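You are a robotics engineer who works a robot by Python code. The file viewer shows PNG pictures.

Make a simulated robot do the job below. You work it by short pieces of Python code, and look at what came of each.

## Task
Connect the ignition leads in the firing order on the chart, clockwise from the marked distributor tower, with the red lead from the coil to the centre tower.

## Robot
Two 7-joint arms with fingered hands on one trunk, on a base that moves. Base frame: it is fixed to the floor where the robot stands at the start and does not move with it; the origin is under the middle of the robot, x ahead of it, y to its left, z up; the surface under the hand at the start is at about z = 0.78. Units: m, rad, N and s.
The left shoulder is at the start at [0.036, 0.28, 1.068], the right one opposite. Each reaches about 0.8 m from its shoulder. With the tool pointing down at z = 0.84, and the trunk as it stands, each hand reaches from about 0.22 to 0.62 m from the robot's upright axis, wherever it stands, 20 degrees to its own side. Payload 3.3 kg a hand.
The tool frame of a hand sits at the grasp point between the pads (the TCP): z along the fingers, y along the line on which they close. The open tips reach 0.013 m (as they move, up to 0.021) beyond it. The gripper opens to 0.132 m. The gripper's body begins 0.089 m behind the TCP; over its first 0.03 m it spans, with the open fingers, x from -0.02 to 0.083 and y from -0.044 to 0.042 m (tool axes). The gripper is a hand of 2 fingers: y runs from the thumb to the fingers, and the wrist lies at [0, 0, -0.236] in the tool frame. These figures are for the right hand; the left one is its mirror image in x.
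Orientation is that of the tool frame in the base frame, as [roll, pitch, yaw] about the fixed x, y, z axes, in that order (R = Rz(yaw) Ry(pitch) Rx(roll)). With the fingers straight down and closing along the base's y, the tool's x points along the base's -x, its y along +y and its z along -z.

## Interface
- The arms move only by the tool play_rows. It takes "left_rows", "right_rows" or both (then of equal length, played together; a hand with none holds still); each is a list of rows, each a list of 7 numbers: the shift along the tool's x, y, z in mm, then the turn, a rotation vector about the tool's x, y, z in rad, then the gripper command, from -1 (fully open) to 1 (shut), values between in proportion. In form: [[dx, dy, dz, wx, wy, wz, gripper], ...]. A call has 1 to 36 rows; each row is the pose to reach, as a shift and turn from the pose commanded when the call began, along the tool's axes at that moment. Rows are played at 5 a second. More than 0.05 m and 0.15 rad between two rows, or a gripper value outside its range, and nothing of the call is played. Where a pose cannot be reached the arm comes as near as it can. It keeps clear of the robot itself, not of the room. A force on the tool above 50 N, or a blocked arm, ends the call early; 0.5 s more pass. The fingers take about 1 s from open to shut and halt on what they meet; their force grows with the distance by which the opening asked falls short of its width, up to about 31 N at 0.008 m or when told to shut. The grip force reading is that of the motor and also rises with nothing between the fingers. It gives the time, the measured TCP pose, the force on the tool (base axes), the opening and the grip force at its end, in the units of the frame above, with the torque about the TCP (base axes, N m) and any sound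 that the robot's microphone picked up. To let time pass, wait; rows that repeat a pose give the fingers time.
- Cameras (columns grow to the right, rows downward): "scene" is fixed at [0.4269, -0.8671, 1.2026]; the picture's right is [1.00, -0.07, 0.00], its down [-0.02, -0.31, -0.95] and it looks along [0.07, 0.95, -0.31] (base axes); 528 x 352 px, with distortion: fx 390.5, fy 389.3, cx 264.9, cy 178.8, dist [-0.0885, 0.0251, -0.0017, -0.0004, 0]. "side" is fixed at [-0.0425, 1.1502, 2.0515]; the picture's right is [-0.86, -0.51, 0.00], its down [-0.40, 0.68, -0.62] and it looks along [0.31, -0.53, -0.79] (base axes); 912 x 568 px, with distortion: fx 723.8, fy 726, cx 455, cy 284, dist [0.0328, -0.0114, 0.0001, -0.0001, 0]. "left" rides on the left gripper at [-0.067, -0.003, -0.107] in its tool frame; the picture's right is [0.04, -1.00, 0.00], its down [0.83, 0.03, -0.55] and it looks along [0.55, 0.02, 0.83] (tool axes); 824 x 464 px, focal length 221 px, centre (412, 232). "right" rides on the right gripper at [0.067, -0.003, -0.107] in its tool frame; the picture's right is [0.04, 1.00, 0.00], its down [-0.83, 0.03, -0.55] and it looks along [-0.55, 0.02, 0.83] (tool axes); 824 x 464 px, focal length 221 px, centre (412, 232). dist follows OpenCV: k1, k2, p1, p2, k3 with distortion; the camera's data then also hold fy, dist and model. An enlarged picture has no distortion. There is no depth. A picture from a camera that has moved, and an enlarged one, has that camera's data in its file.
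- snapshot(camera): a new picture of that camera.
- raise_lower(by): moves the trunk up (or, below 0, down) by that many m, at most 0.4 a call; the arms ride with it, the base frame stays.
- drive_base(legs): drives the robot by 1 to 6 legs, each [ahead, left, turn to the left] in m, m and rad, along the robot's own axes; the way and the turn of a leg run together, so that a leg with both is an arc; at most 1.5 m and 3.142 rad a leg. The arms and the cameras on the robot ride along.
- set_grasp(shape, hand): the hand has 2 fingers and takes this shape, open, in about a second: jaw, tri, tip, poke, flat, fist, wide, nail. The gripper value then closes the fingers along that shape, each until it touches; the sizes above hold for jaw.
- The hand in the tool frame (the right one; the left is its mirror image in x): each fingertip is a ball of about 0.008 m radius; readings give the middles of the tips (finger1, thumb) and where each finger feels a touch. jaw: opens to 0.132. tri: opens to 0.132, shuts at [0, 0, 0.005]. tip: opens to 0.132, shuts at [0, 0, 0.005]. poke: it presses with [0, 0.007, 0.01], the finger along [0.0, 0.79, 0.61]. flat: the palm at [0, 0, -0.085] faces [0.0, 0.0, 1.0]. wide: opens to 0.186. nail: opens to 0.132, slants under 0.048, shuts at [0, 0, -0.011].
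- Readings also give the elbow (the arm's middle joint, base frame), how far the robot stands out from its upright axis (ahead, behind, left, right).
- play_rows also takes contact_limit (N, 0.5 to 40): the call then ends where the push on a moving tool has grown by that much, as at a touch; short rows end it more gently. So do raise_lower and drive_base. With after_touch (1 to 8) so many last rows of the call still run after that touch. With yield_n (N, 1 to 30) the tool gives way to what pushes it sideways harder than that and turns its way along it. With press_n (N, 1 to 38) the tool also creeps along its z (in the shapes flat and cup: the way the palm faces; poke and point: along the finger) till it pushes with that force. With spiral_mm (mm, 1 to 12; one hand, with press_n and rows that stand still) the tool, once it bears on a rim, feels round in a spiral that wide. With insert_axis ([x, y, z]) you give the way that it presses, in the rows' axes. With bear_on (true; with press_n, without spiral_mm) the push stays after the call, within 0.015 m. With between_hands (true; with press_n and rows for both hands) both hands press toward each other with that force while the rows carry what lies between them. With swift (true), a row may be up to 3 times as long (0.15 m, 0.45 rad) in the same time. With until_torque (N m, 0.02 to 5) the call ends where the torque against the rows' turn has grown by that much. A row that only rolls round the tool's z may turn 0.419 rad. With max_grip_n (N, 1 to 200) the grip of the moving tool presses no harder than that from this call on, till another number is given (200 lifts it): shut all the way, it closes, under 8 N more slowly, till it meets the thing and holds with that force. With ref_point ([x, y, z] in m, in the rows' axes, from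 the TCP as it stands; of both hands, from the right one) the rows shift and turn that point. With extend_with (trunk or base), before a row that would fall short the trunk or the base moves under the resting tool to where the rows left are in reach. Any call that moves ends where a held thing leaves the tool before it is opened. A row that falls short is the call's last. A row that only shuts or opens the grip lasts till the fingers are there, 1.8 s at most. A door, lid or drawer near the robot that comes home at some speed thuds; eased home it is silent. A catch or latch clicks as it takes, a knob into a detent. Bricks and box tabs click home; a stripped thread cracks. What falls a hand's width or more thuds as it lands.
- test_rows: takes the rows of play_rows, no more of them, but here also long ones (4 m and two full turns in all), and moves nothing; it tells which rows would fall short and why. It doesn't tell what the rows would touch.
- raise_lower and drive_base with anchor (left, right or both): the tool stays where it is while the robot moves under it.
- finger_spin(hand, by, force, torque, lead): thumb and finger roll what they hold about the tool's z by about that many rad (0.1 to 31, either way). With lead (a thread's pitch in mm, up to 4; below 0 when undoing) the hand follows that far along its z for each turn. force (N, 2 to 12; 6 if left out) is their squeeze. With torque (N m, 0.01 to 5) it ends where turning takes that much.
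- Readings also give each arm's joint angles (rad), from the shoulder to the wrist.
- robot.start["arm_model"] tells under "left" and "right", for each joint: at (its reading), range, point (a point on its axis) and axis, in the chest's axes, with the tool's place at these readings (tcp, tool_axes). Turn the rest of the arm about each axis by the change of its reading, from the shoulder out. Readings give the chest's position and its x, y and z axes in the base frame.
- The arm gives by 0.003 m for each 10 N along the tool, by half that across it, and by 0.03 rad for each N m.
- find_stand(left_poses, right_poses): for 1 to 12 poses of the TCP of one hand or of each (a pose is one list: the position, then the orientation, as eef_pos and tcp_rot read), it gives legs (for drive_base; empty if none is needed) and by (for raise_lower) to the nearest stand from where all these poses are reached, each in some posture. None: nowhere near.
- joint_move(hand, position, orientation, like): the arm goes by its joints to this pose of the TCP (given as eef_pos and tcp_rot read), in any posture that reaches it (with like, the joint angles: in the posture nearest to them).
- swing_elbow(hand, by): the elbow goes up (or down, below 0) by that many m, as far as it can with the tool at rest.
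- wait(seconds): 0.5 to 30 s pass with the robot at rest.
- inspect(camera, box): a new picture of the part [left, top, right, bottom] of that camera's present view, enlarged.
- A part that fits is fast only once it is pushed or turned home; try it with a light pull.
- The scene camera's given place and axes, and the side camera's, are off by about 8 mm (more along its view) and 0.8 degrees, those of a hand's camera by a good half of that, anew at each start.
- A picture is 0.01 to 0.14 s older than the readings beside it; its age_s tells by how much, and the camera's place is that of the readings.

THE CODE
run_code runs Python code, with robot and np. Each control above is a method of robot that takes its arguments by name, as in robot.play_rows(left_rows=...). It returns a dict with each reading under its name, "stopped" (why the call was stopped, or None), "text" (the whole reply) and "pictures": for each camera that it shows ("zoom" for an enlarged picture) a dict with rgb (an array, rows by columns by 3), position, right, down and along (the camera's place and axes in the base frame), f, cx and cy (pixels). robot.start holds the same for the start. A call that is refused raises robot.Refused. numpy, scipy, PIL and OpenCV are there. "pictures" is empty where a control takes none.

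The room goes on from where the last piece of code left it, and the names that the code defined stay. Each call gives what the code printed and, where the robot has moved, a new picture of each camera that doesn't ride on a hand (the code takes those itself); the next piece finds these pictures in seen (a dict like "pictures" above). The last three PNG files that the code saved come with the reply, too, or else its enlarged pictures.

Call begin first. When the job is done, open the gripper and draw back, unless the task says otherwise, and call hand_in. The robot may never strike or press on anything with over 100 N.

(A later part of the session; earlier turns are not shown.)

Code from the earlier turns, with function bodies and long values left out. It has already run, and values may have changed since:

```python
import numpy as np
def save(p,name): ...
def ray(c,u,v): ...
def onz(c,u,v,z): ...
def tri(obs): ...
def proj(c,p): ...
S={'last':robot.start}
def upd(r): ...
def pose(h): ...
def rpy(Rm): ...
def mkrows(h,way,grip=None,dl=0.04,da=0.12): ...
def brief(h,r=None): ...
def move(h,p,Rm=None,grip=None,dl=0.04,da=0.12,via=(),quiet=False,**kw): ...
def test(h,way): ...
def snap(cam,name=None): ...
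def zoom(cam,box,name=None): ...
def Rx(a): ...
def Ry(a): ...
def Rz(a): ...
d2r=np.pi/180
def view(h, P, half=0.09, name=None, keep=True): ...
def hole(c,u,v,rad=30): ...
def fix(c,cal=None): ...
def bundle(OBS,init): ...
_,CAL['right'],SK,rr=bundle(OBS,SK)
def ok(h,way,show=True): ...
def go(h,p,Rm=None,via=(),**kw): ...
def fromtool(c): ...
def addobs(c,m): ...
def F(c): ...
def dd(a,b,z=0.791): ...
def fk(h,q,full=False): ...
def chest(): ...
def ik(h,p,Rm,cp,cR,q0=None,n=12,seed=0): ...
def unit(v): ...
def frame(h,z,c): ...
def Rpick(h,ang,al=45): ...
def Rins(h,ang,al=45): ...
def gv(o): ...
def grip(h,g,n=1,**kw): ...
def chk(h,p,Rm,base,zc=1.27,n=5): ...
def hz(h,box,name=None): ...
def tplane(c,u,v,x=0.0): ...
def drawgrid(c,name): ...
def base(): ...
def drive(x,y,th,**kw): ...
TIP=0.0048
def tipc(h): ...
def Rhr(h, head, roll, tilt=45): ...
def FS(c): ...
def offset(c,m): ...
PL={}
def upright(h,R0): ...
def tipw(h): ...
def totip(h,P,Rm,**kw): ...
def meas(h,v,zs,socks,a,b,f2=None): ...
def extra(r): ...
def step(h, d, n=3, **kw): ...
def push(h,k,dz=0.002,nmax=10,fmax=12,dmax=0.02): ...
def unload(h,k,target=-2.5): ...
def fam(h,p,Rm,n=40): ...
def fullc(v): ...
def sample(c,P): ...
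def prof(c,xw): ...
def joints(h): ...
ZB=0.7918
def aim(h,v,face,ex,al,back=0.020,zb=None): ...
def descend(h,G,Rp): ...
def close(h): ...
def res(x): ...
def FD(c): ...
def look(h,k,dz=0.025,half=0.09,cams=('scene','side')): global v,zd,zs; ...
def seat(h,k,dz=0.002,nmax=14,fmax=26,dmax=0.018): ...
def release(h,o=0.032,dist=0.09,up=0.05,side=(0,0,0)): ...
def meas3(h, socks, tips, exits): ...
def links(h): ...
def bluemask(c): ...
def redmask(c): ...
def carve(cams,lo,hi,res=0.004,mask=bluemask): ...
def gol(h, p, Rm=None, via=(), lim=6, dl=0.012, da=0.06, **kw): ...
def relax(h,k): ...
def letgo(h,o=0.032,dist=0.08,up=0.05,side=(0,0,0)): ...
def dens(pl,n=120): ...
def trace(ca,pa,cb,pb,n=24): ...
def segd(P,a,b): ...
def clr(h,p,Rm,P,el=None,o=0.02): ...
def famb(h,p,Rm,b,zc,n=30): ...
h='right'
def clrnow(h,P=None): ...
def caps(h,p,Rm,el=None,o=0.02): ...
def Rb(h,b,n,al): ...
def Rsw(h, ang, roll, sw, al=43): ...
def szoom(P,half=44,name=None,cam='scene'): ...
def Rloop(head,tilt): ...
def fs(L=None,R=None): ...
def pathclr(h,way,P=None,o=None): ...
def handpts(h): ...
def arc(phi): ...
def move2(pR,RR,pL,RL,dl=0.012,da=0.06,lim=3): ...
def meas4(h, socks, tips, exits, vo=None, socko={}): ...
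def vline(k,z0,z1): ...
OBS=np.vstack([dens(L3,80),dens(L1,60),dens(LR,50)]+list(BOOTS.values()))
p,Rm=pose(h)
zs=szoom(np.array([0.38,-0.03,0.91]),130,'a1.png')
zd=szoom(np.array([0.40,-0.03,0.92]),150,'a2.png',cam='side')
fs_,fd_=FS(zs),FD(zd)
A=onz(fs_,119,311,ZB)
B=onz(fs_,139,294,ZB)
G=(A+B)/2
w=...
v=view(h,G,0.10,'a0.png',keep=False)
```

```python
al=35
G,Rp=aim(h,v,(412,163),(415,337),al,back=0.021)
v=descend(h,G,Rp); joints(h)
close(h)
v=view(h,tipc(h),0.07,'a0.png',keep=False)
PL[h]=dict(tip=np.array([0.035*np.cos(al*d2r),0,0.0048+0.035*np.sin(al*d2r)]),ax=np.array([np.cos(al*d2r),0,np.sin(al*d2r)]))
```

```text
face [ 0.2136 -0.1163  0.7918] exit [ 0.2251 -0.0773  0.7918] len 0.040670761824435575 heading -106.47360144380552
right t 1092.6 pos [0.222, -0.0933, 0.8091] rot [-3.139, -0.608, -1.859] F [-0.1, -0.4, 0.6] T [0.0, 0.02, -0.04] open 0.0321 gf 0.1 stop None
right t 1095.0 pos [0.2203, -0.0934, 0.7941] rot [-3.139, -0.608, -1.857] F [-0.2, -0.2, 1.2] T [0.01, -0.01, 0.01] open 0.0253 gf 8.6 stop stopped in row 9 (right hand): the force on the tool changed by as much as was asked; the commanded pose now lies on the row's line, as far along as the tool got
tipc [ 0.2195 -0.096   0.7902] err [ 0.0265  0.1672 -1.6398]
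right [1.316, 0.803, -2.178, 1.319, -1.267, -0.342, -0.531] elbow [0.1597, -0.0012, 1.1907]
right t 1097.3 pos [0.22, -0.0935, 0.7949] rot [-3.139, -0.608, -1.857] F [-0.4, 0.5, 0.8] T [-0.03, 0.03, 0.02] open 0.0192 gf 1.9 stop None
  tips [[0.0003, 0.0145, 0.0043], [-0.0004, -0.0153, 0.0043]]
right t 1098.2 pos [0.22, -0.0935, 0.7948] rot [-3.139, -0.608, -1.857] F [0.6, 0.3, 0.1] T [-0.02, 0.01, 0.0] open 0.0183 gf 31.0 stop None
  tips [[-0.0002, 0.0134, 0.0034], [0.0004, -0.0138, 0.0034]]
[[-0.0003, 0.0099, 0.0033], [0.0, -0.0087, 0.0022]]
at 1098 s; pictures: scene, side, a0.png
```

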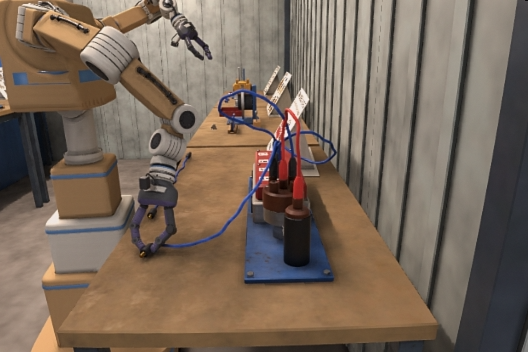

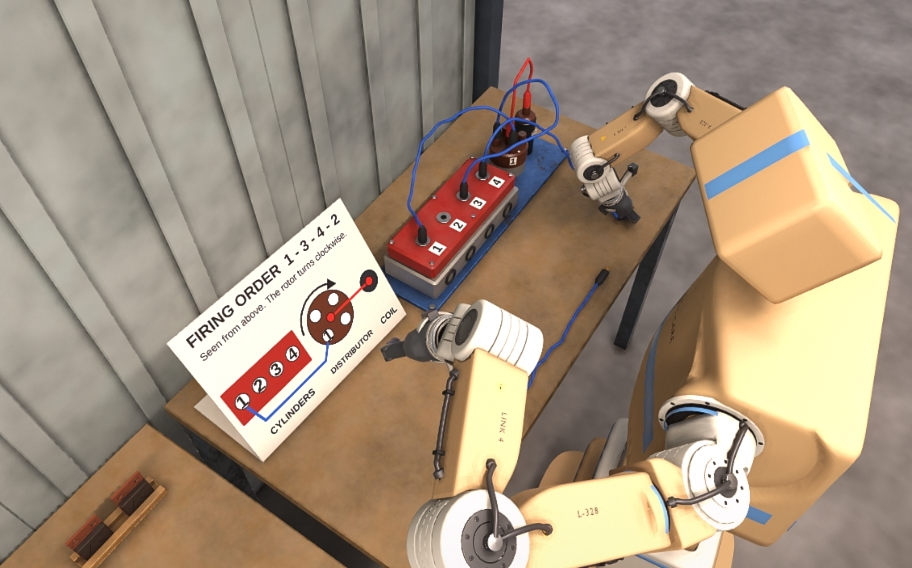

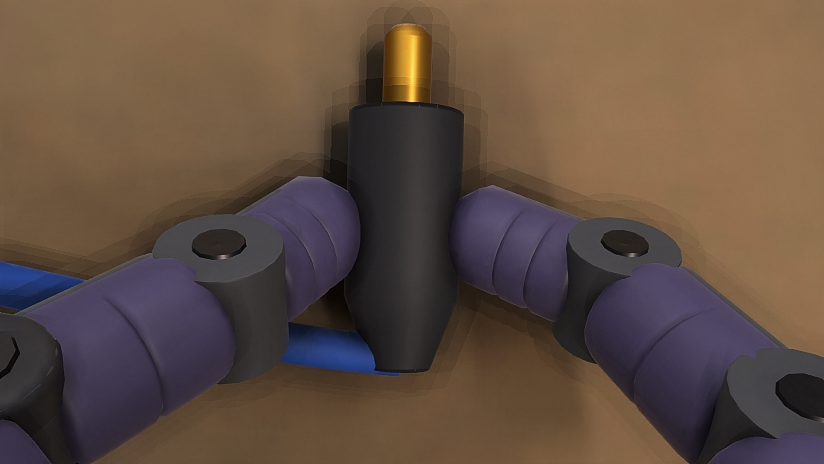

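```python
poses=[([0.46,-0.12,1.15],Rins(h,112,al)),([0.58,-0.085,1.15],Rins(h,120,al)),([0.58,-0.085,0.99],Rins(h,127,al)),(SK['T4']+[0.003,-0.003,0.025],Rins(h,131,al))]
for b in [(-0.02,0.03,45),(-0.01,0.03,55),(-0.01,0.03,62)]:
    print(b)
    for p_,R_ in poses:
        f=famb(h,p_,R_,b,1.265,n=24); f=[x for x in f if x[1][2]<0.3 and x[1][3]>0.1]
        print('  ',np.round(p_,2),'wrist',(np.array(p_)-0.236*R_[:,2]).round(2),[(el.round(2).tolist(),round(float(m),2)) for el,q,m in f[::max(1,len(f)//3)]])
```

```text
(-0.02, 0.03, 45)
   [ 0.46 -0.12  1.15] wrist [ 0.53 -0.3   1.29] [([0.36, -0.3, 1.45], 0.19), ([0.39, -0.26, 1.45], 0.0), ([0.32, -0.35, 1.44], 0.23), ([0.32, -0.41, 1.33], 0.4)]
   [ 0.58 -0.08  1.15] wrist [ 0.68 -0.25  1.29] [([0.42, -0.3, 1.37], 0.46), ([0.42, -0.3, 1.36], 0.46), ([0.43, -0.3, 1.34], 0.41), ([0.44, -0.3, 1.31], 0.3)]
   [ 0.58 -0.08  0.99] wrist [ 0.7  -0.24  1.13] [([0.46, -0.26, 1.22], 0.23), ([0.46, -0.25, 1.19], 0.21), ([0.46, -0.23, 1.17], 0.0)]
   [ 0.54 -0.08  0.96] wrist [ 0.67 -0.23  1.09] [([0.48, -0.21, 1.24], 0.11), ([0.46, -0.26, 1.22], 0.0), ([0.45, -0.25, 1.17], 0.17), ([0.45, -0.24, 1.16], 0.06)]
(-0.01, 0.03, 55)
   [ 0.46 -0.12  1.15] wrist [ 0.53 -0.3   1.29] [([0.36, -0.28, 1.47], 0.08), ([0.41, -0.24, 1.46], 0.06), ([0.33, -0.32, 1.45], 0.04), ([0.32, -0.38, 1.33], 0.2)]
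   [ 0.58 -0.08  1.15] wrist [ 0.68 -0.25  1.29] [([0.43, -0.29, 1.39], 0.47), ([0.45, -0.27, 1.38], 0.45), ([0.44, -0.29, 1.36], 0.45), ([0.46, -0.3, 1.29], 0.05)]
   [ 0.58 -0.08  0.99] wrist [ 0.7  -0.24  1.13] [([0.49, -0.26, 1.29], 0.55), ([0.48, -0.26, 1.29], 0.55), ([0.49, -0.26, 1.26], 0.5), ([0.48, -0.25, 1.21], 0.18)]
   [ 0.54 -0.08  0.96] wrist [ 0.67 -0.23  1.09] [([0.49, -0.25, 1.29], 0.67), ([0.49, -0.26, 1.29], 0.67), ([0.49, -0.26, 1.28], 0.68), ([0.49, -0.24, 1.25], 0.0)]
(-0.01, 0.03, 62)
   [ 0.46 -0.12  1.15] wrist [ 0.53 -0.3   1.29] [([0.36, -0.26, 1.47], 0.02), ([0.41, -0.23, 1.46], 0.08), ([0.42, -0.23, 1.46], 0.0), ([0.42, -0.23, 1.46], 0.0)]
   [ 0.58 -0.08  1.15] wrist [ 0.68 -0.25  1.29] [([0.44, -0.26, 1.39], 0.38), ([0.43, -0.27, 1.39], 0.36), ([0.44, -0.28, 1.36], 0.39), ([0.45, -0.28, 1.32], 0.15)]
   [ 0.58 -0.08  0.99] wrist [ 0.7  -0.24  1.13] [([0.49, -0.24, 1.3], 0.54), ([0.49, -0.24, 1.28], 0.51), ([0.49, -0.24, 1.25], 0.19), ([0.48, -0.24, 1.21], 0.12)]
   [ 0.54 -0.08  0.96] wrist [ 0.67 -0.23  1.09] [([0.49, -0.24, 1.3], 0.66), ([0.49, -0.24, 1.29], 0.66), ([0.5, -0.23, 1.27], 0.33), ([0.5, -0.23, 1.26], 0.25)]
at 1098 s; pictures: none, as the robot has not moved
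```

```python
w=[([0.222,-0.095,0.85],Rpick(h,-108,30)),([0.235,-0.11,0.90],Rpick(h,-110,0)),([0.26,-0.13,0.95],Rins(h,62,50)),([0.28,-0.15,0.97],Rins(h,55,al))]
print(ok(h,w))
for q,Rq in w: gol(h,q,Rq,lim=3,dl=0.015,da=0.08); joints(h)
drive(-0.15,0.2,5,anchor='right',contact_limit=4); joints(h)
zs=szoom(np.array([0.38,-0.08,0.95]),140,'a1.png'); zd=szoom(np.array([0.40,-0.06,0.95]),150,'a2.png',cam='side')
```

```text
True
right t 1100.9 pos [0.2212, -0.096, 0.8513] rot [3.141, -0.528, -1.884] F [0.0, -0.7, -0.4] T [0.0, 0.0, -0.01] open 0.0183 gf 31.0 stop None
right [1.489, 0.969, -2.122, 1.51, -1.386, -0.311, -0.545] elbow [0.1386, -0.0382, 1.2352]
right t 1103.5 pos [0.2352, -0.1084, 0.899] rot [-3.138, 0.01, -1.92] F [-0.1, -0.4, -0.4] T [-0.05, -0.05, 0.0] open 0.0183 gf 31.2 stop None
right [1.676, 1.384, -1.972, 1.438, -1.26, 0.065, -1.077] elbow [0.0398, -0.1043, 1.2643]
right t 1106.5 pos [0.2612, -0.1323, 0.9497] rot [3.135, 0.695, -2.062] F [0.9, -0.7, 0.1] T [-0.02, -0.01, 0.0] open 0.018 gf 30.7 stop None
right [1.566, 1.255, -2.255, 0.586, -1.061, 1.257, -1.477] elbow [0.0686, -0.0898, 1.2479]
right t 1108.3 pos [0.2783, -0.1484, 0.9699] rot [-3.139, 0.961, -2.183] F [0.3, -0.4, -0.7] T [0.04, 0.03, 0.01] open 0.018 gf 31.0 stop None
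right [1.126, 1.243, -1.902, 0.326, -0.55, 1.616, -1.031] elbow [0.0602, -0.0851, 1.2075]
base [-0.1167, 0.4038, 0.084] stop None L [0.2989, 0.6239, 1.1794] R [0.2784, -0.1482, 0.9697]
right [1.185, 1.332, -1.649, 0.616, -1.086, 1.274, -1.429] elbow [0.0388, -0.1403, 1.2295]
at 1110 s; pictures: scene, side, a1.png, a2.png
```

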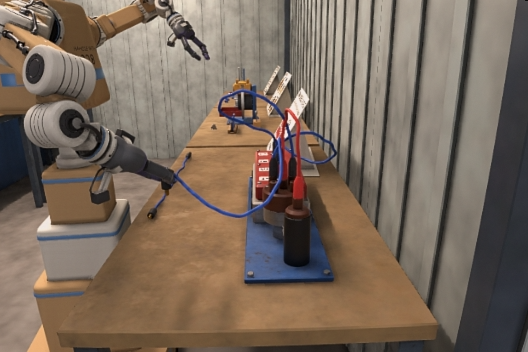

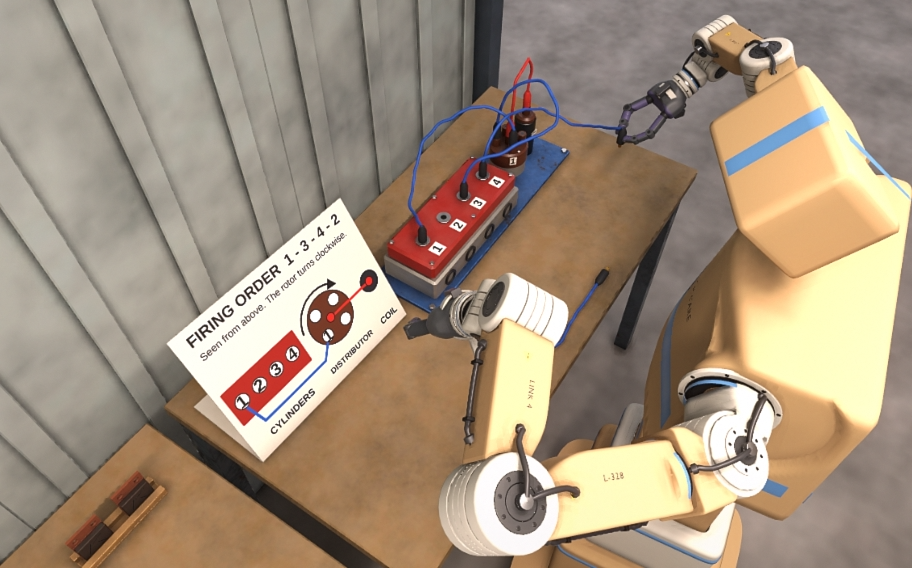

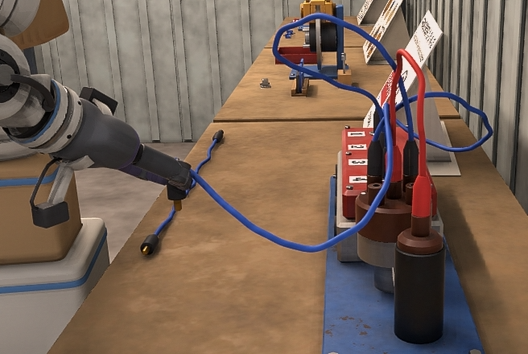

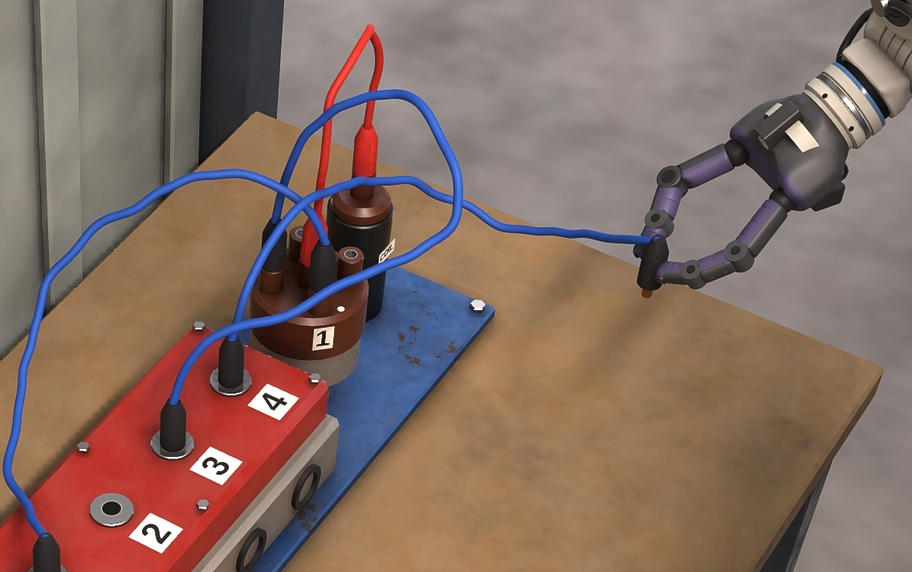

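```python
print(S['last']['text'][-500:])
r=drive(-0.15,0.2,5,anchor='right',contact_limit=4); joints(h); print(r['text'][-300:])
```

```text
0001, -0.0129, 0.0029]]
right_touch: [[-0.0011, 0.0101, 0.0036], [0.0, -0.0092, 0.0027]]
right_joint angles: [1.185, 1.332, -1.649, 0.616, -1.086, 1.274, -1.429]
right_elbow: [0.0388, -0.1403, 1.2295]
trunk travel left (down, up): [-0.549, 0.211]
robot x, y, heading: [-0.1167, 0.4038, 0.084]
stands out: [0.466, 0.311, 0.54, 0.792]
chest position: [-0.1125, 0.4034, 1.2687]
chest axes: [[0.9963, 0.0855, -0.0121], [-0.0855, 0.9963, 0.0005], [0.0121, 0.0006, 0.9999]]
stops so far: 1
cut short: leg 1
base [-0.1231, 0.3798, 0.079] stop None L [0.2952, 0.6003, 1.1799] R [0.2779, -0.1485, 0.9697]
right [1.004, 1.288, -1.204, 0.552, -1.429, 1.04, -1.686] elbow [0.0415, -0.1589, 1.2192]
]
trunk travel left (down, up): [-0.549, 0.211]
robot x, y, heading: [-0.1231, 0.3798, 0.079]
stands out: [0.466, 0.309, 0.539, 0.767]
chest position: [-0.1167, 0.3783, 1.2696]
chest axes: [[0.9963, 0.0856, -0.012], [-0.0856, 0.9963, 0.0006], [0.012, 0.0004, 0.9999]]
stops so far: 1
cut short: leg 1
at 1111 s; pictures: scene, side
```

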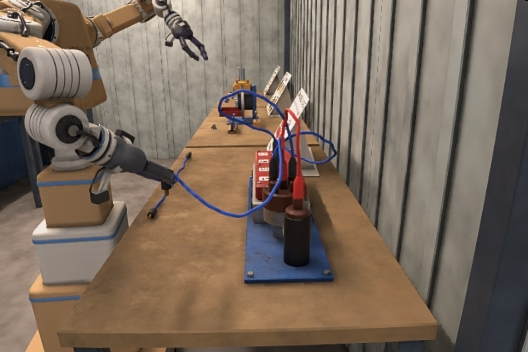

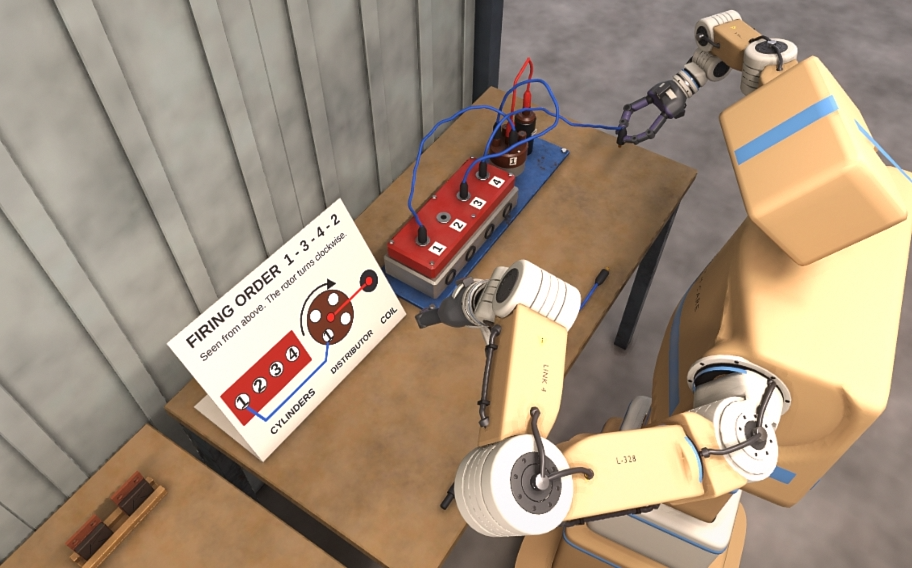

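```python
p,Rm=pose(h)
for el,q,m in fam(h,p,Rm,30)[::2]: print(el.round(2),q.round(2),round(m,2))
print(ok(h,[([0.27,-0.08,0.98],Rins(h,45,al))]))
```

```text
[-0.01 -0.19  1.27] [-0.78  1.67 -0.11  1.14  0.26  1.09 -0.34] 0.37
[-0.02 -0.19  1.26] [-0.66  1.63 -0.1   1.16 -0.    1.1  -0.52] 0.49
[-0.02 -0.19  1.26] [-0.66  1.62 -0.06  1.15 -0.09  1.1  -0.58] 0.49
[-0.02 -0.19  1.26] [-0.65  1.62 -0.06  1.16 -0.1   1.1  -0.59] 0.5
[ 0.   -0.18  1.26] [-1.15  1.72  0.05  1.05  0.7   1.07 -0.02] 0.0
[-0.02 -0.19  1.26] [-0.81  1.6   0.16  1.14 -0.24  1.1  -0.68] 0.34
[-0.02 -0.19  1.25] [ 1.64  1.55 -2.22  1.12 -0.39  1.09 -0.79] 0.34
[-0.02 -0.19  1.25] [ 0.96  1.55 -1.49  1.11 -0.49  1.08 -0.86] 0.92
[-0.02 -0.19  1.25] [ 0.91  1.54 -1.43  1.1  -0.51  1.08 -0.87] 0.92
[-0.02 -0.18  1.24] [ 0.52  1.51 -0.94  1.05 -0.72  1.06 -1.03] 0.75
[-0.02 -0.18  1.24] [ 0.53  1.51 -0.95  1.05 -0.73  1.06 -1.04] 0.73
[-0.01 -0.18  1.23] [ 0.54  1.47 -0.88  0.99 -0.9   1.04 -1.17] 0.57
True
at 1111 s; pictures: scene, side
```

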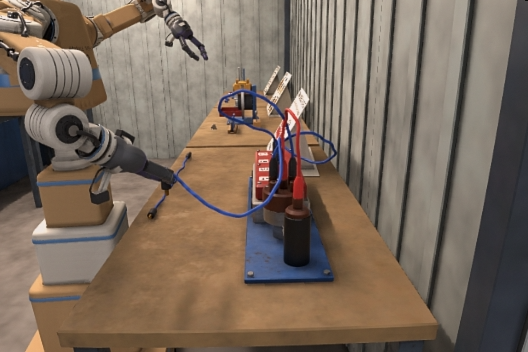

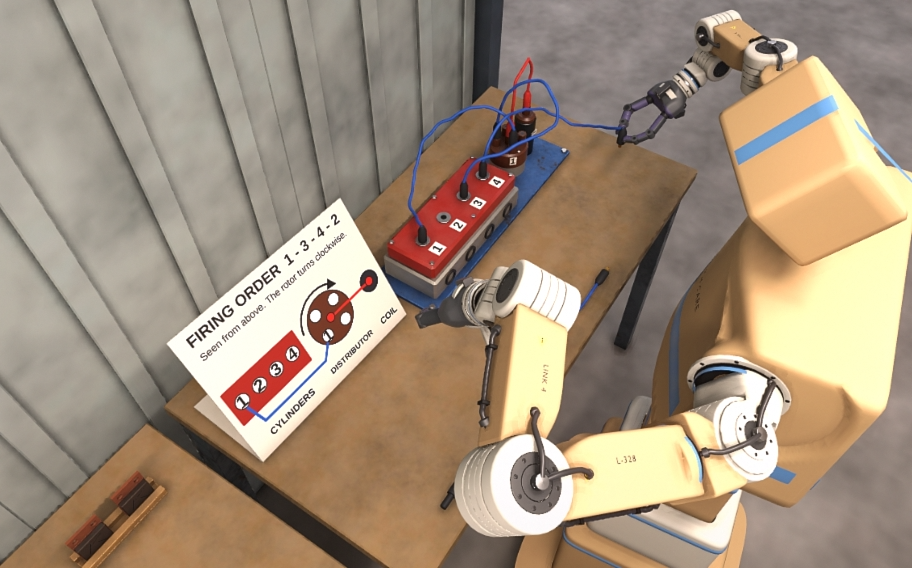

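```python
r=upd(robot.swing_elbow(hand=h,by=0.03)); joints(h); brief(h)
gol(h,[0.26,-0.11,0.98],Rins(h,48,al),lim=3); joints(h)
r=drive(-0.18,0.22,5,anchor='right',contact_limit=4); joints(h); print(r['text'][-60:])
```

```text
right [0.585, 1.499, -0.991, 1.028, -0.763, 1.066, -1.066] elbow [-0.0119, -0.1798, 1.2373]
right t 1112.8 pos [0.278, -0.1488, 0.9695] rot [-3.135, 0.961, -2.178] F [0.0, -0.1, -0.2] T [0.01, -0.02, 0.0] open 0.0176 gf 30.8 stop None
right t 1115.5 pos [0.2608, -0.1102, 0.9793] rot [3.133, 0.958, -2.313] F [0.4, -0.5, -0.2] T [0.01, 0.01, -0.02] open 0.0176 gf 30.7 stop None
right [0.407, 1.765, -1.267, 1.553, 0.175, 0.789, -0.379] elbow [-0.0521, -0.1878, 1.3025]
base [-0.1728, 0.2206, 0.085] stop None L [0.2409, 0.4397, 1.18] R [0.262, -0.1085, 0.9817]
right [0.473, 1.564, -0.976, 1.95, -0.216, 0.222, -0.396] elbow [-0.0777, -0.3428, 1.2566]
, 0.9963, 0.0005], [0.0115, 0.0005, 0.9999]]
stops so far: 1
at 1120 s; pictures: scene, side
```

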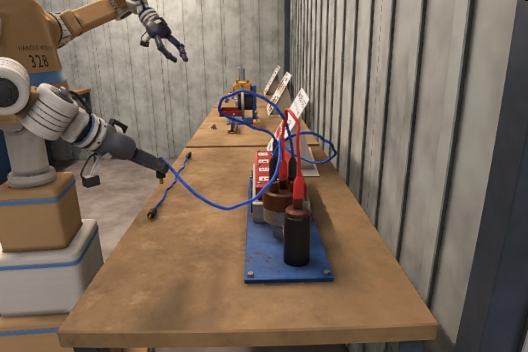

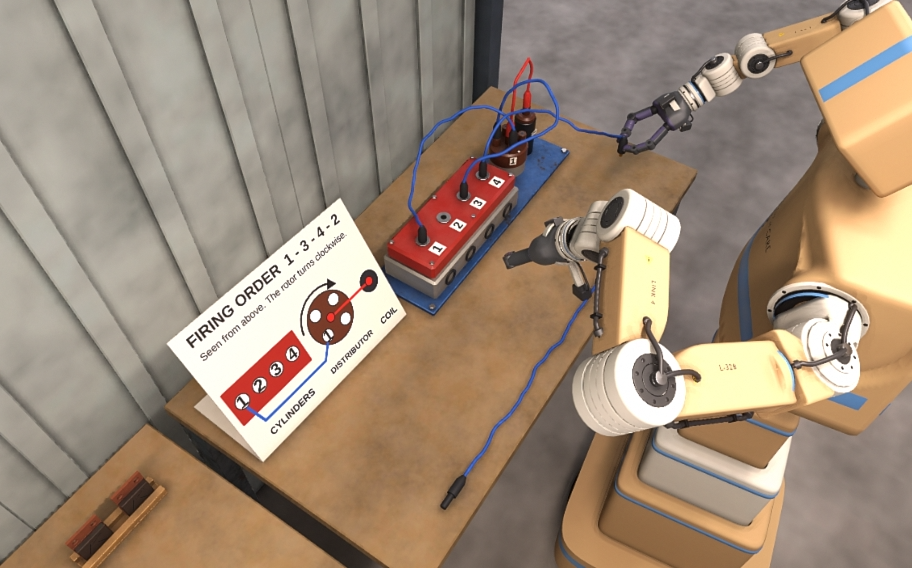

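```python
gol(h,[0.29,-0.22,1.13],Rins(h,70,al),lim=2.5,dl=0.015); joints(h)
r=drive(-0.13,0.09,22,anchor='right',contact_limit=4); joints(h); print(r['text'][-30:])
zs=szoom(np.array([0.40,-0.08,1.03]),140,'a1.png'); zd=szoom(np.array([0.42,-0.08,1.02]),150,'a2.png',cam='side')
```

```text
right t 1127.8 pos [0.2894, -0.2208, 1.1296] rot [3.135, 0.958, -1.923] F [-0.5, 0.2, 0.3] T [-0.02, -0.01, -0.05] open 0.0175 gf 31.1 stop None
right [2.032, 1.075, -2.253, 0.749, -1.408, 1.302, -1.421] elbow [0.0412, -0.291, 1.3251]
base [-0.1352, 0.0876, 0.388] stop None L [0.2007, 0.4223, 1.1796] R [0.2889, -0.2207, 1.1295]
right [1.703, 2.075, -1.396, 2.037, -1.072, 0.749, -0.555] elbow [-0.0151, -0.4572, 1.2542]
0039, 0.9999]]
stops so far: 1
at 1134 s; pictures: scene, side, a1.png, a2.png
```

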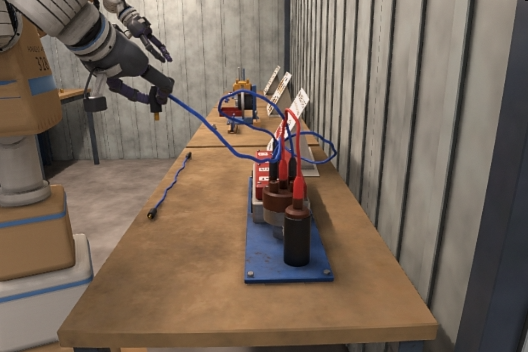

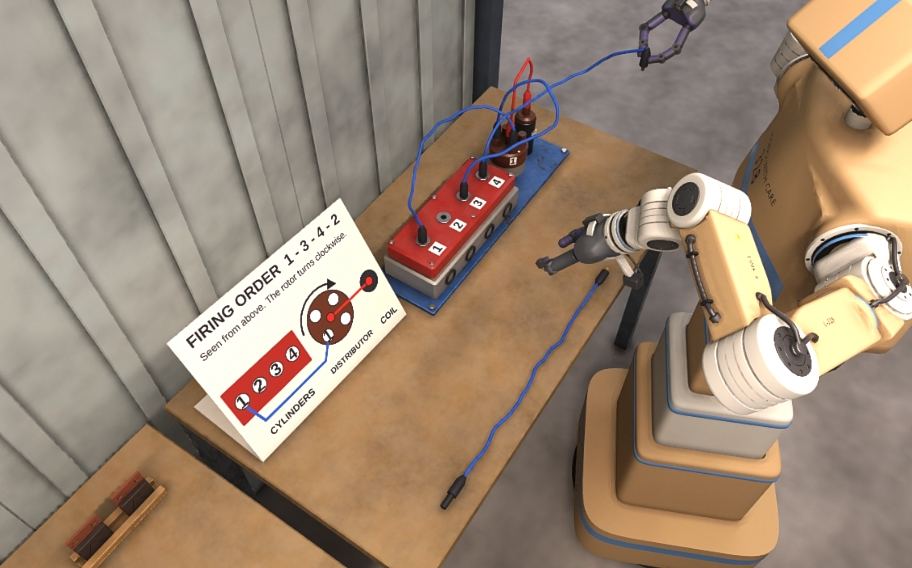

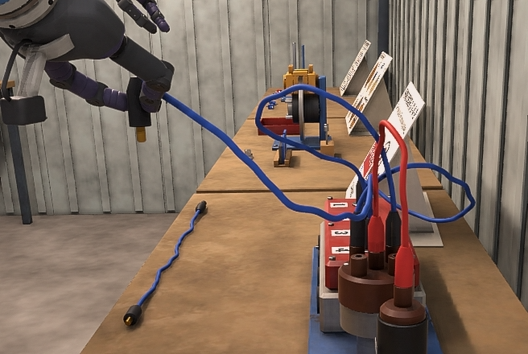

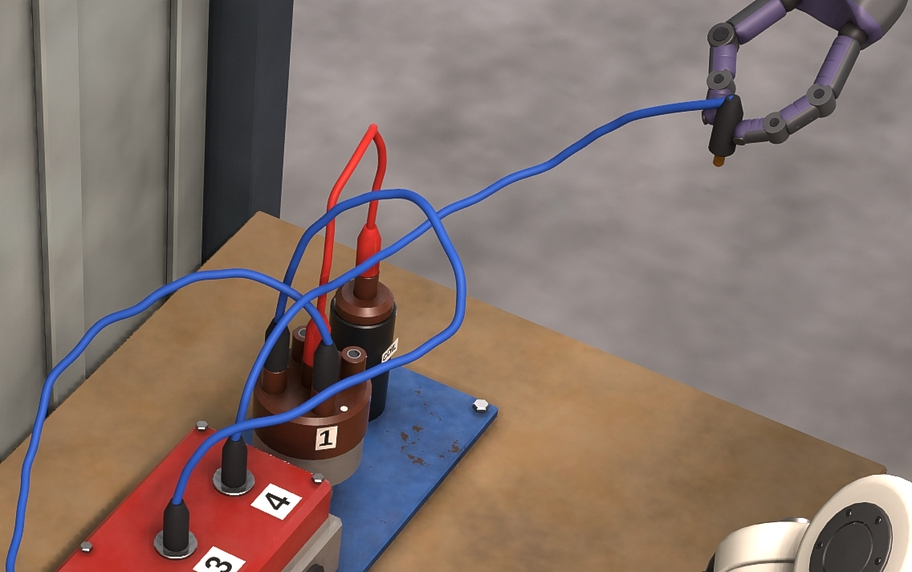

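```python
gol(h,[0.40,-0.17,1.25],Rins(h,88,al),lim=2.5,dl=0.015); joints(h)
r=drive(-0.06,0.05,38,anchor='right',contact_limit=4); joints(h); print(r['text'][-30:])
zs=szoom(np.array([0.45,-0.08,1.1]),140,'a1.png'); zd=szoom(np.array([0.45,-0.08,1.08]),150,'a2.png',cam='side')
v=view(h,[0.48,-0.08,1.08],0.2,'a0.png',keep=False)
```

```text
right t 1141.1 pos [0.3999, -0.1699, 1.2493] rot [3.14, 0.963, -1.606] F [0.6, -0.5, 0.3] T [-0.01, 0.02, -0.04] open 0.0175 gf 30.9 stop None
right [-0.195, 2.032, 0.23, 1.323, -0.855, 1.299, -0.614] elbow [0.14, -0.382, 1.3952]
base [-0.0589, 0.0503, 0.657] stop None L [0.1699, 0.4639, 1.1799] R [0.4003, -0.1695, 1.2503]
right [1.372, 2.114, -0.737, 1.894, -1.363, 1.079, -0.567] elbow [0.1904, -0.4403, 1.3171]
0067, 0.9999]]
stops so far: 1
at 1150 s; pictures: scene, side, a1.png, a2.png, a0.png
```

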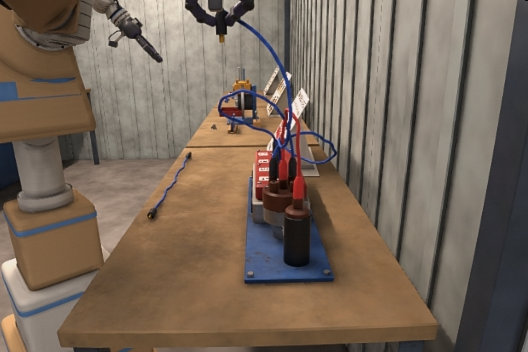

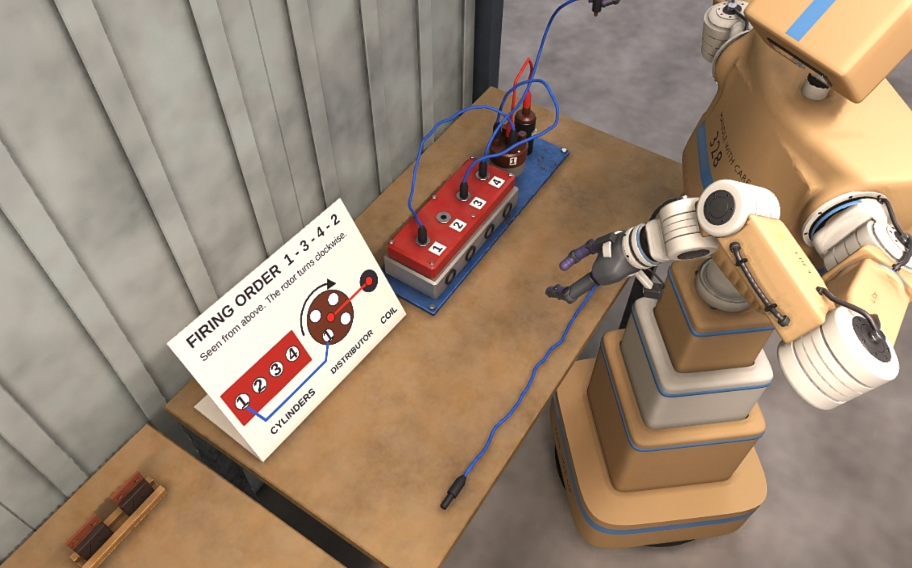

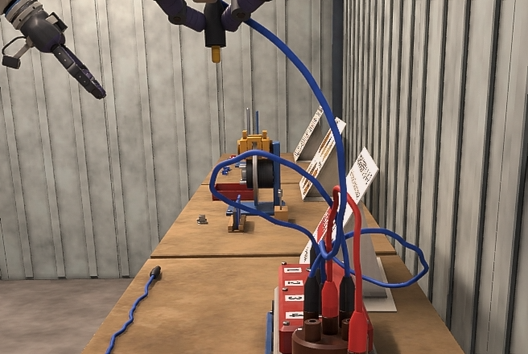

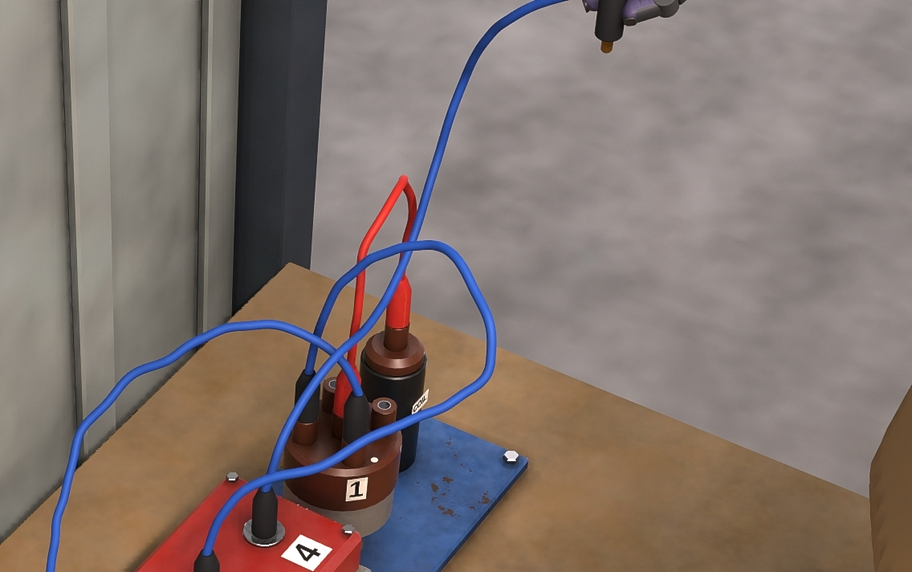

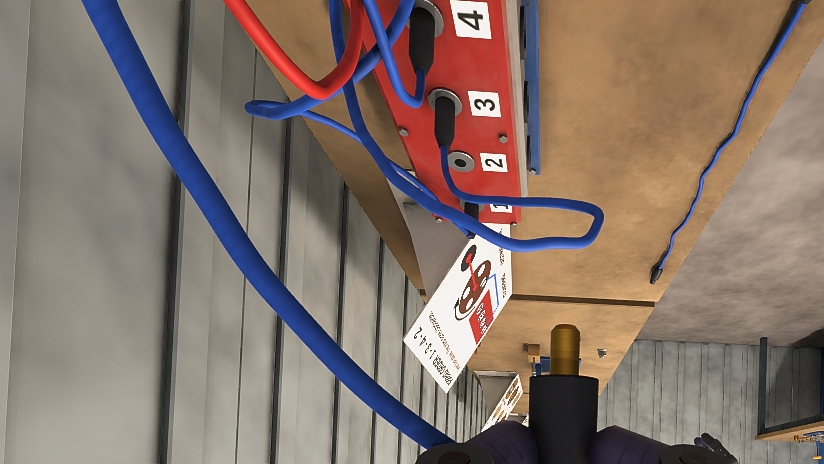

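```python
fs_,fd_=FS(zs),FD(zd)
B2=trace(fs_,[(290,55),(325,105),(341,160),(342,200),(338,240),(328,256),(320,235)],fd_,[(500,25),(465,80),(440,160),(415,240),(385,305),(345,345),(305,395)],n=10); print(B2.round(3))
gol(h,[0.41,-0.12,1.25],Rins(h,86,al),lim=2,dl=0.01); joints(h)
r=upd(robot.raise_lower(by=0.11,contact_limit=2)); brief(h); joints(h); print(extra(r),chest()[0])
zs=szoom(np.array([0.45,-0.08,1.1]),140,'a1.png'); zd=szoom(np.array([0.45,-0.08,1.08]),150,'a2.png',cam='side')
```

```text
[[ 0.467 -0.144  1.222]
 [ 0.481 -0.158  1.197]
 [ 0.496 -0.186  1.169]
 [ 0.509 -0.186  1.127]
 [ 0.512 -0.171  1.084]
 [ 0.512 -0.148  1.044]
 [ 0.509 -0.109  1.021]
 [ 0.512 -0.066  1.007]
 [ 0.514 -0.02   1.005]
 [ 0.512  0.025  1.009]]
right t 1156.0 pos [0.4097, -0.1189, 1.2494] rot [3.141, 0.956, -1.639] F [-0.2, 0.4, 0.7] T [-0.01, 0.01, 0.01] open 0.0175 gf 31.2 stop None
right [1.428, 2.049, -0.752, 2.056, -1.147, 0.942, -0.236] elbow [0.2078, -0.4361, 1.3048]
right t 1163.5 pos [0.41, -0.1187, 1.3598] rot [3.141, 0.956, -1.639] F [-0.3, -1.1, 0.0] T [-0.01, 0.03, -0.03] open 0.0175 gf 30.3 stop None
right [1.237, 2.155, -0.749, 2.068, -0.899, 0.984, -0.176] elbow [0.185, -0.438, 1.4452]
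[] [-0.0572  0.0528  1.3776]
at 1163 s; pictures: scene, side, a1.png, a2.png
```

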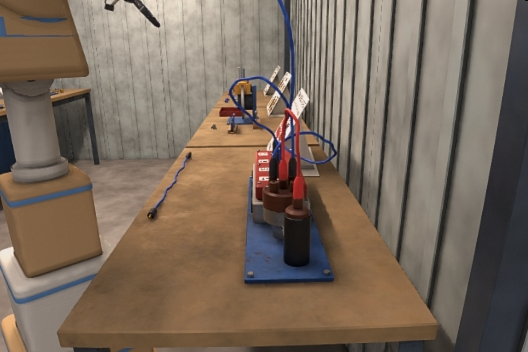

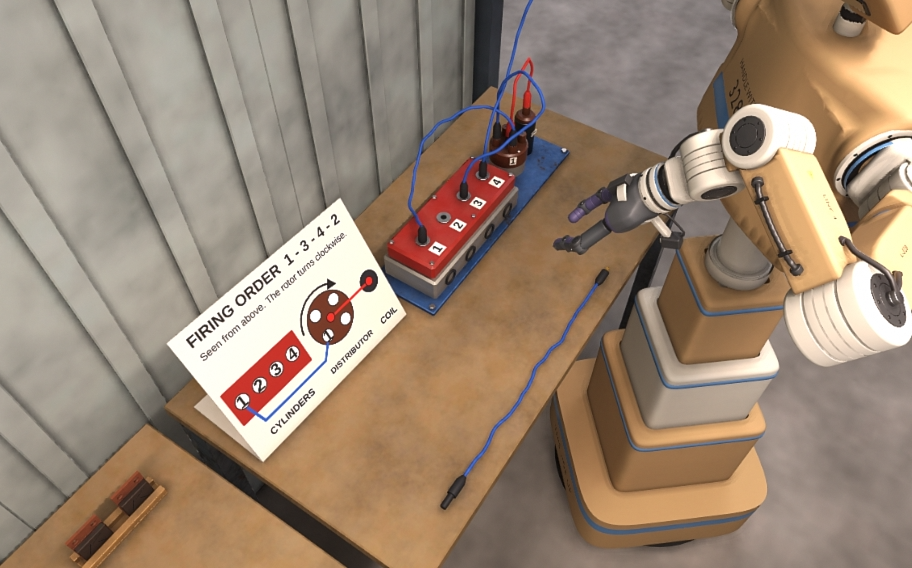

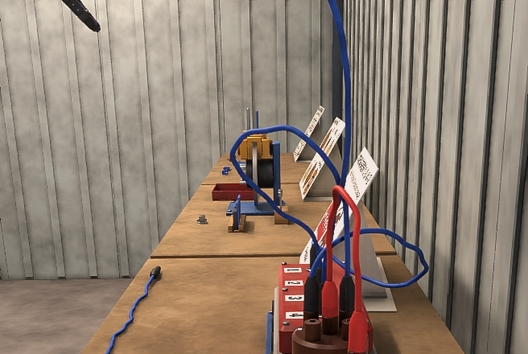

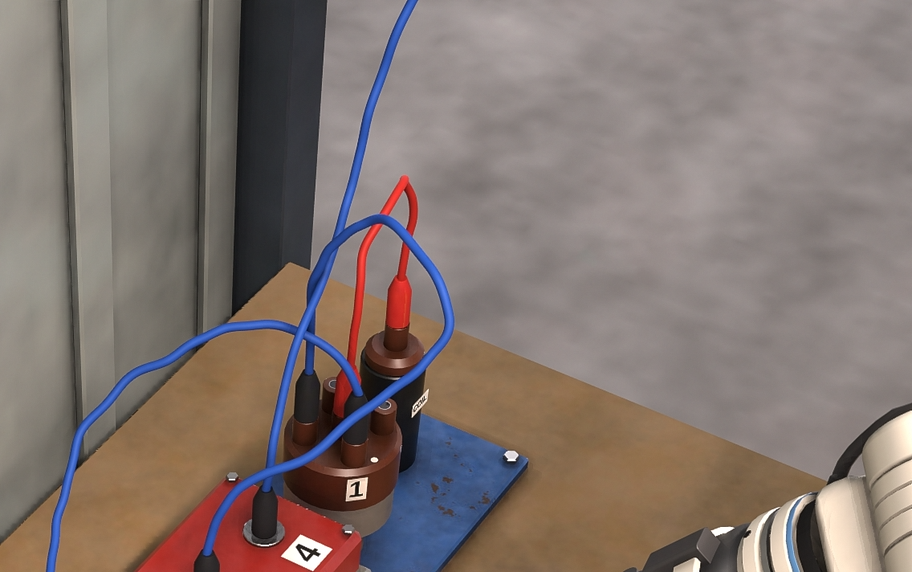

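```python
gol(h,[0.50,-0.10,1.355],Rins(h,88,al),lim=2,dl=0.01); joints(h)
gol(h,[0.60,-0.085,1.32],Rins(h,88,al),lim=2,dl=0.01); joints(h)
print(upd(robot.wait(seconds=0.6))['right_wrist_force'])
zs=szoom(np.array([0.55,-0.08,1.15]),150,'a1.png'); zd=szoom(np.array([0.55,-0.08,1.1]),150,'a2.png',cam='side')
```

```text
right t 1167.7 pos [0.5008, -0.1012, 1.3543] rot [-3.141, 0.96, -1.619] F [0.6, 0.1, 0.3] T [0.0, -0.04, -0.02] open 0.0175 gf 31.3 stop None
right [0.707, 1.957, -0.428, 1.695, -0.902, 0.988, -0.356] elbow [0.2613, -0.4002, 1.4682]
right t 1172.4 pos [0.5998, -0.0826, 1.3216] rot [-3.134, 0.958, -1.591] F [0.3, 0.2, -0.1] T [0.02, 0.02, -0.03] open 0.0175 gf 31.3 stop None
right [-0.209, 1.979, 0.045, 1.239, -0.515, 1.166, -0.342] elbow [0.3338, -0.3358, 1.4836]
[-0.2, 0.4, 0.6]
at 1174 s; pictures: scene, side, a1.png, a2.png
```

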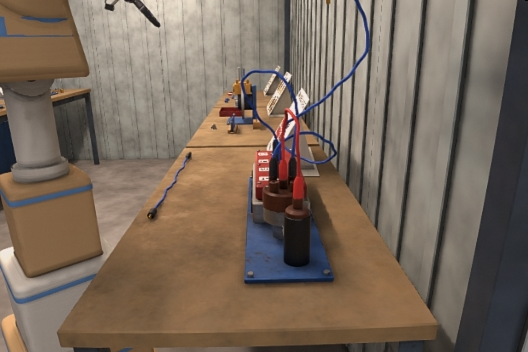

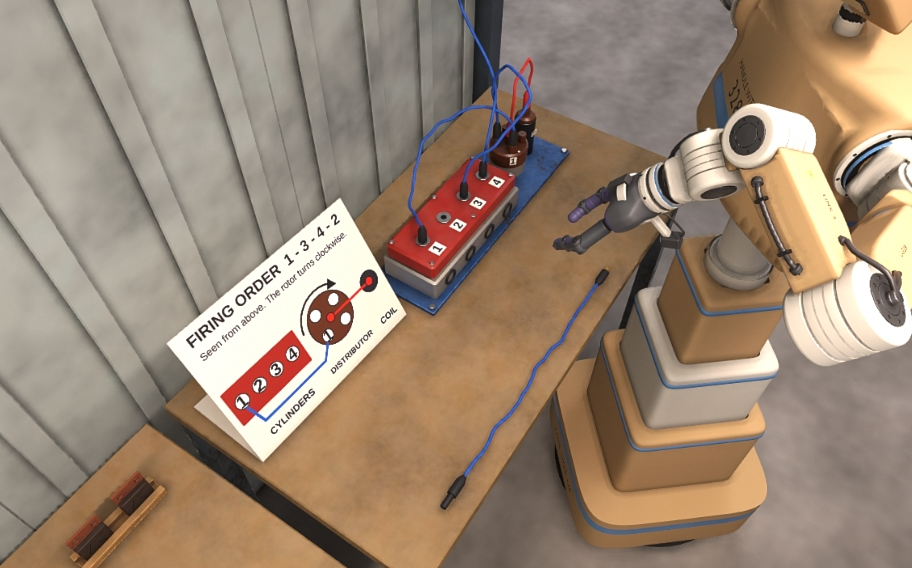

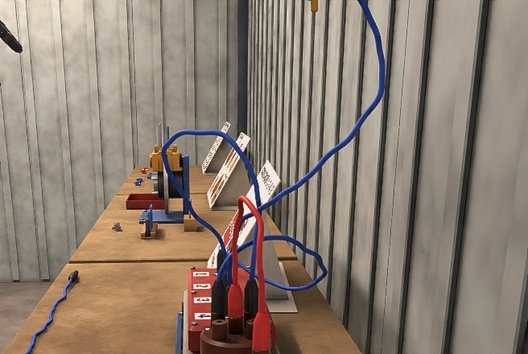

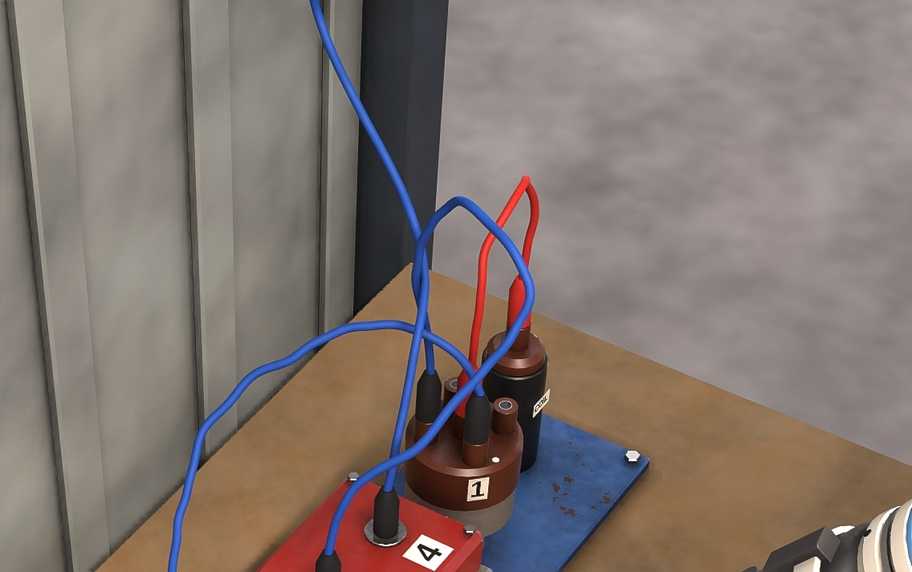

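```python
gol(h,[0.60,-0.10,1.24],Rins(h,92,al),lim=2,dl=0.01); joints(h)
r=upd(robot.raise_lower(by=-0.10,contact_limit=2)); brief(h); joints(h); print(extra(r),chest()[0])
zs=szoom(np.array([0.58,-0.08,1.08]),130,'a1.png'); zd=szoom(np.array([0.58,-0.06,1.06]),150,'a2.png',cam='side')
v=view(h,[0.6,-0.05,1.08],0.25,'a0.png',keep=False)
```

```text
right t 1177.2 pos [0.5993, -0.1013, 1.2385] rot [-3.142, 0.968, -1.534] F [-0.2, -0.2, 0.7] T [-0.02, -0.01, -0.05] open 0.0175 gf 31.2 stop None
right [-0.428, 1.883, 0.049, 1.182, -0.356, 1.194, -0.44] elbow [0.3494, -0.3339, 1.4461]
right t 1184.0 pos [0.6, -0.1013, 1.1395] rot [3.139, 0.967, -1.539] F [0.7, -0.7, -0.7] T [-0.03, 0.0, -0.03] open 0.0175 gf 31.1 stop None
right [-0.387, 1.901, -0.061, 1.204, -0.176, 1.196, -0.316] elbow [0.352, -0.3363, 1.3537]
[] [-0.0543  0.0531  1.2804]
at 1186 s; pictures: scene, side, a1.png, a2.png, a0.png
```

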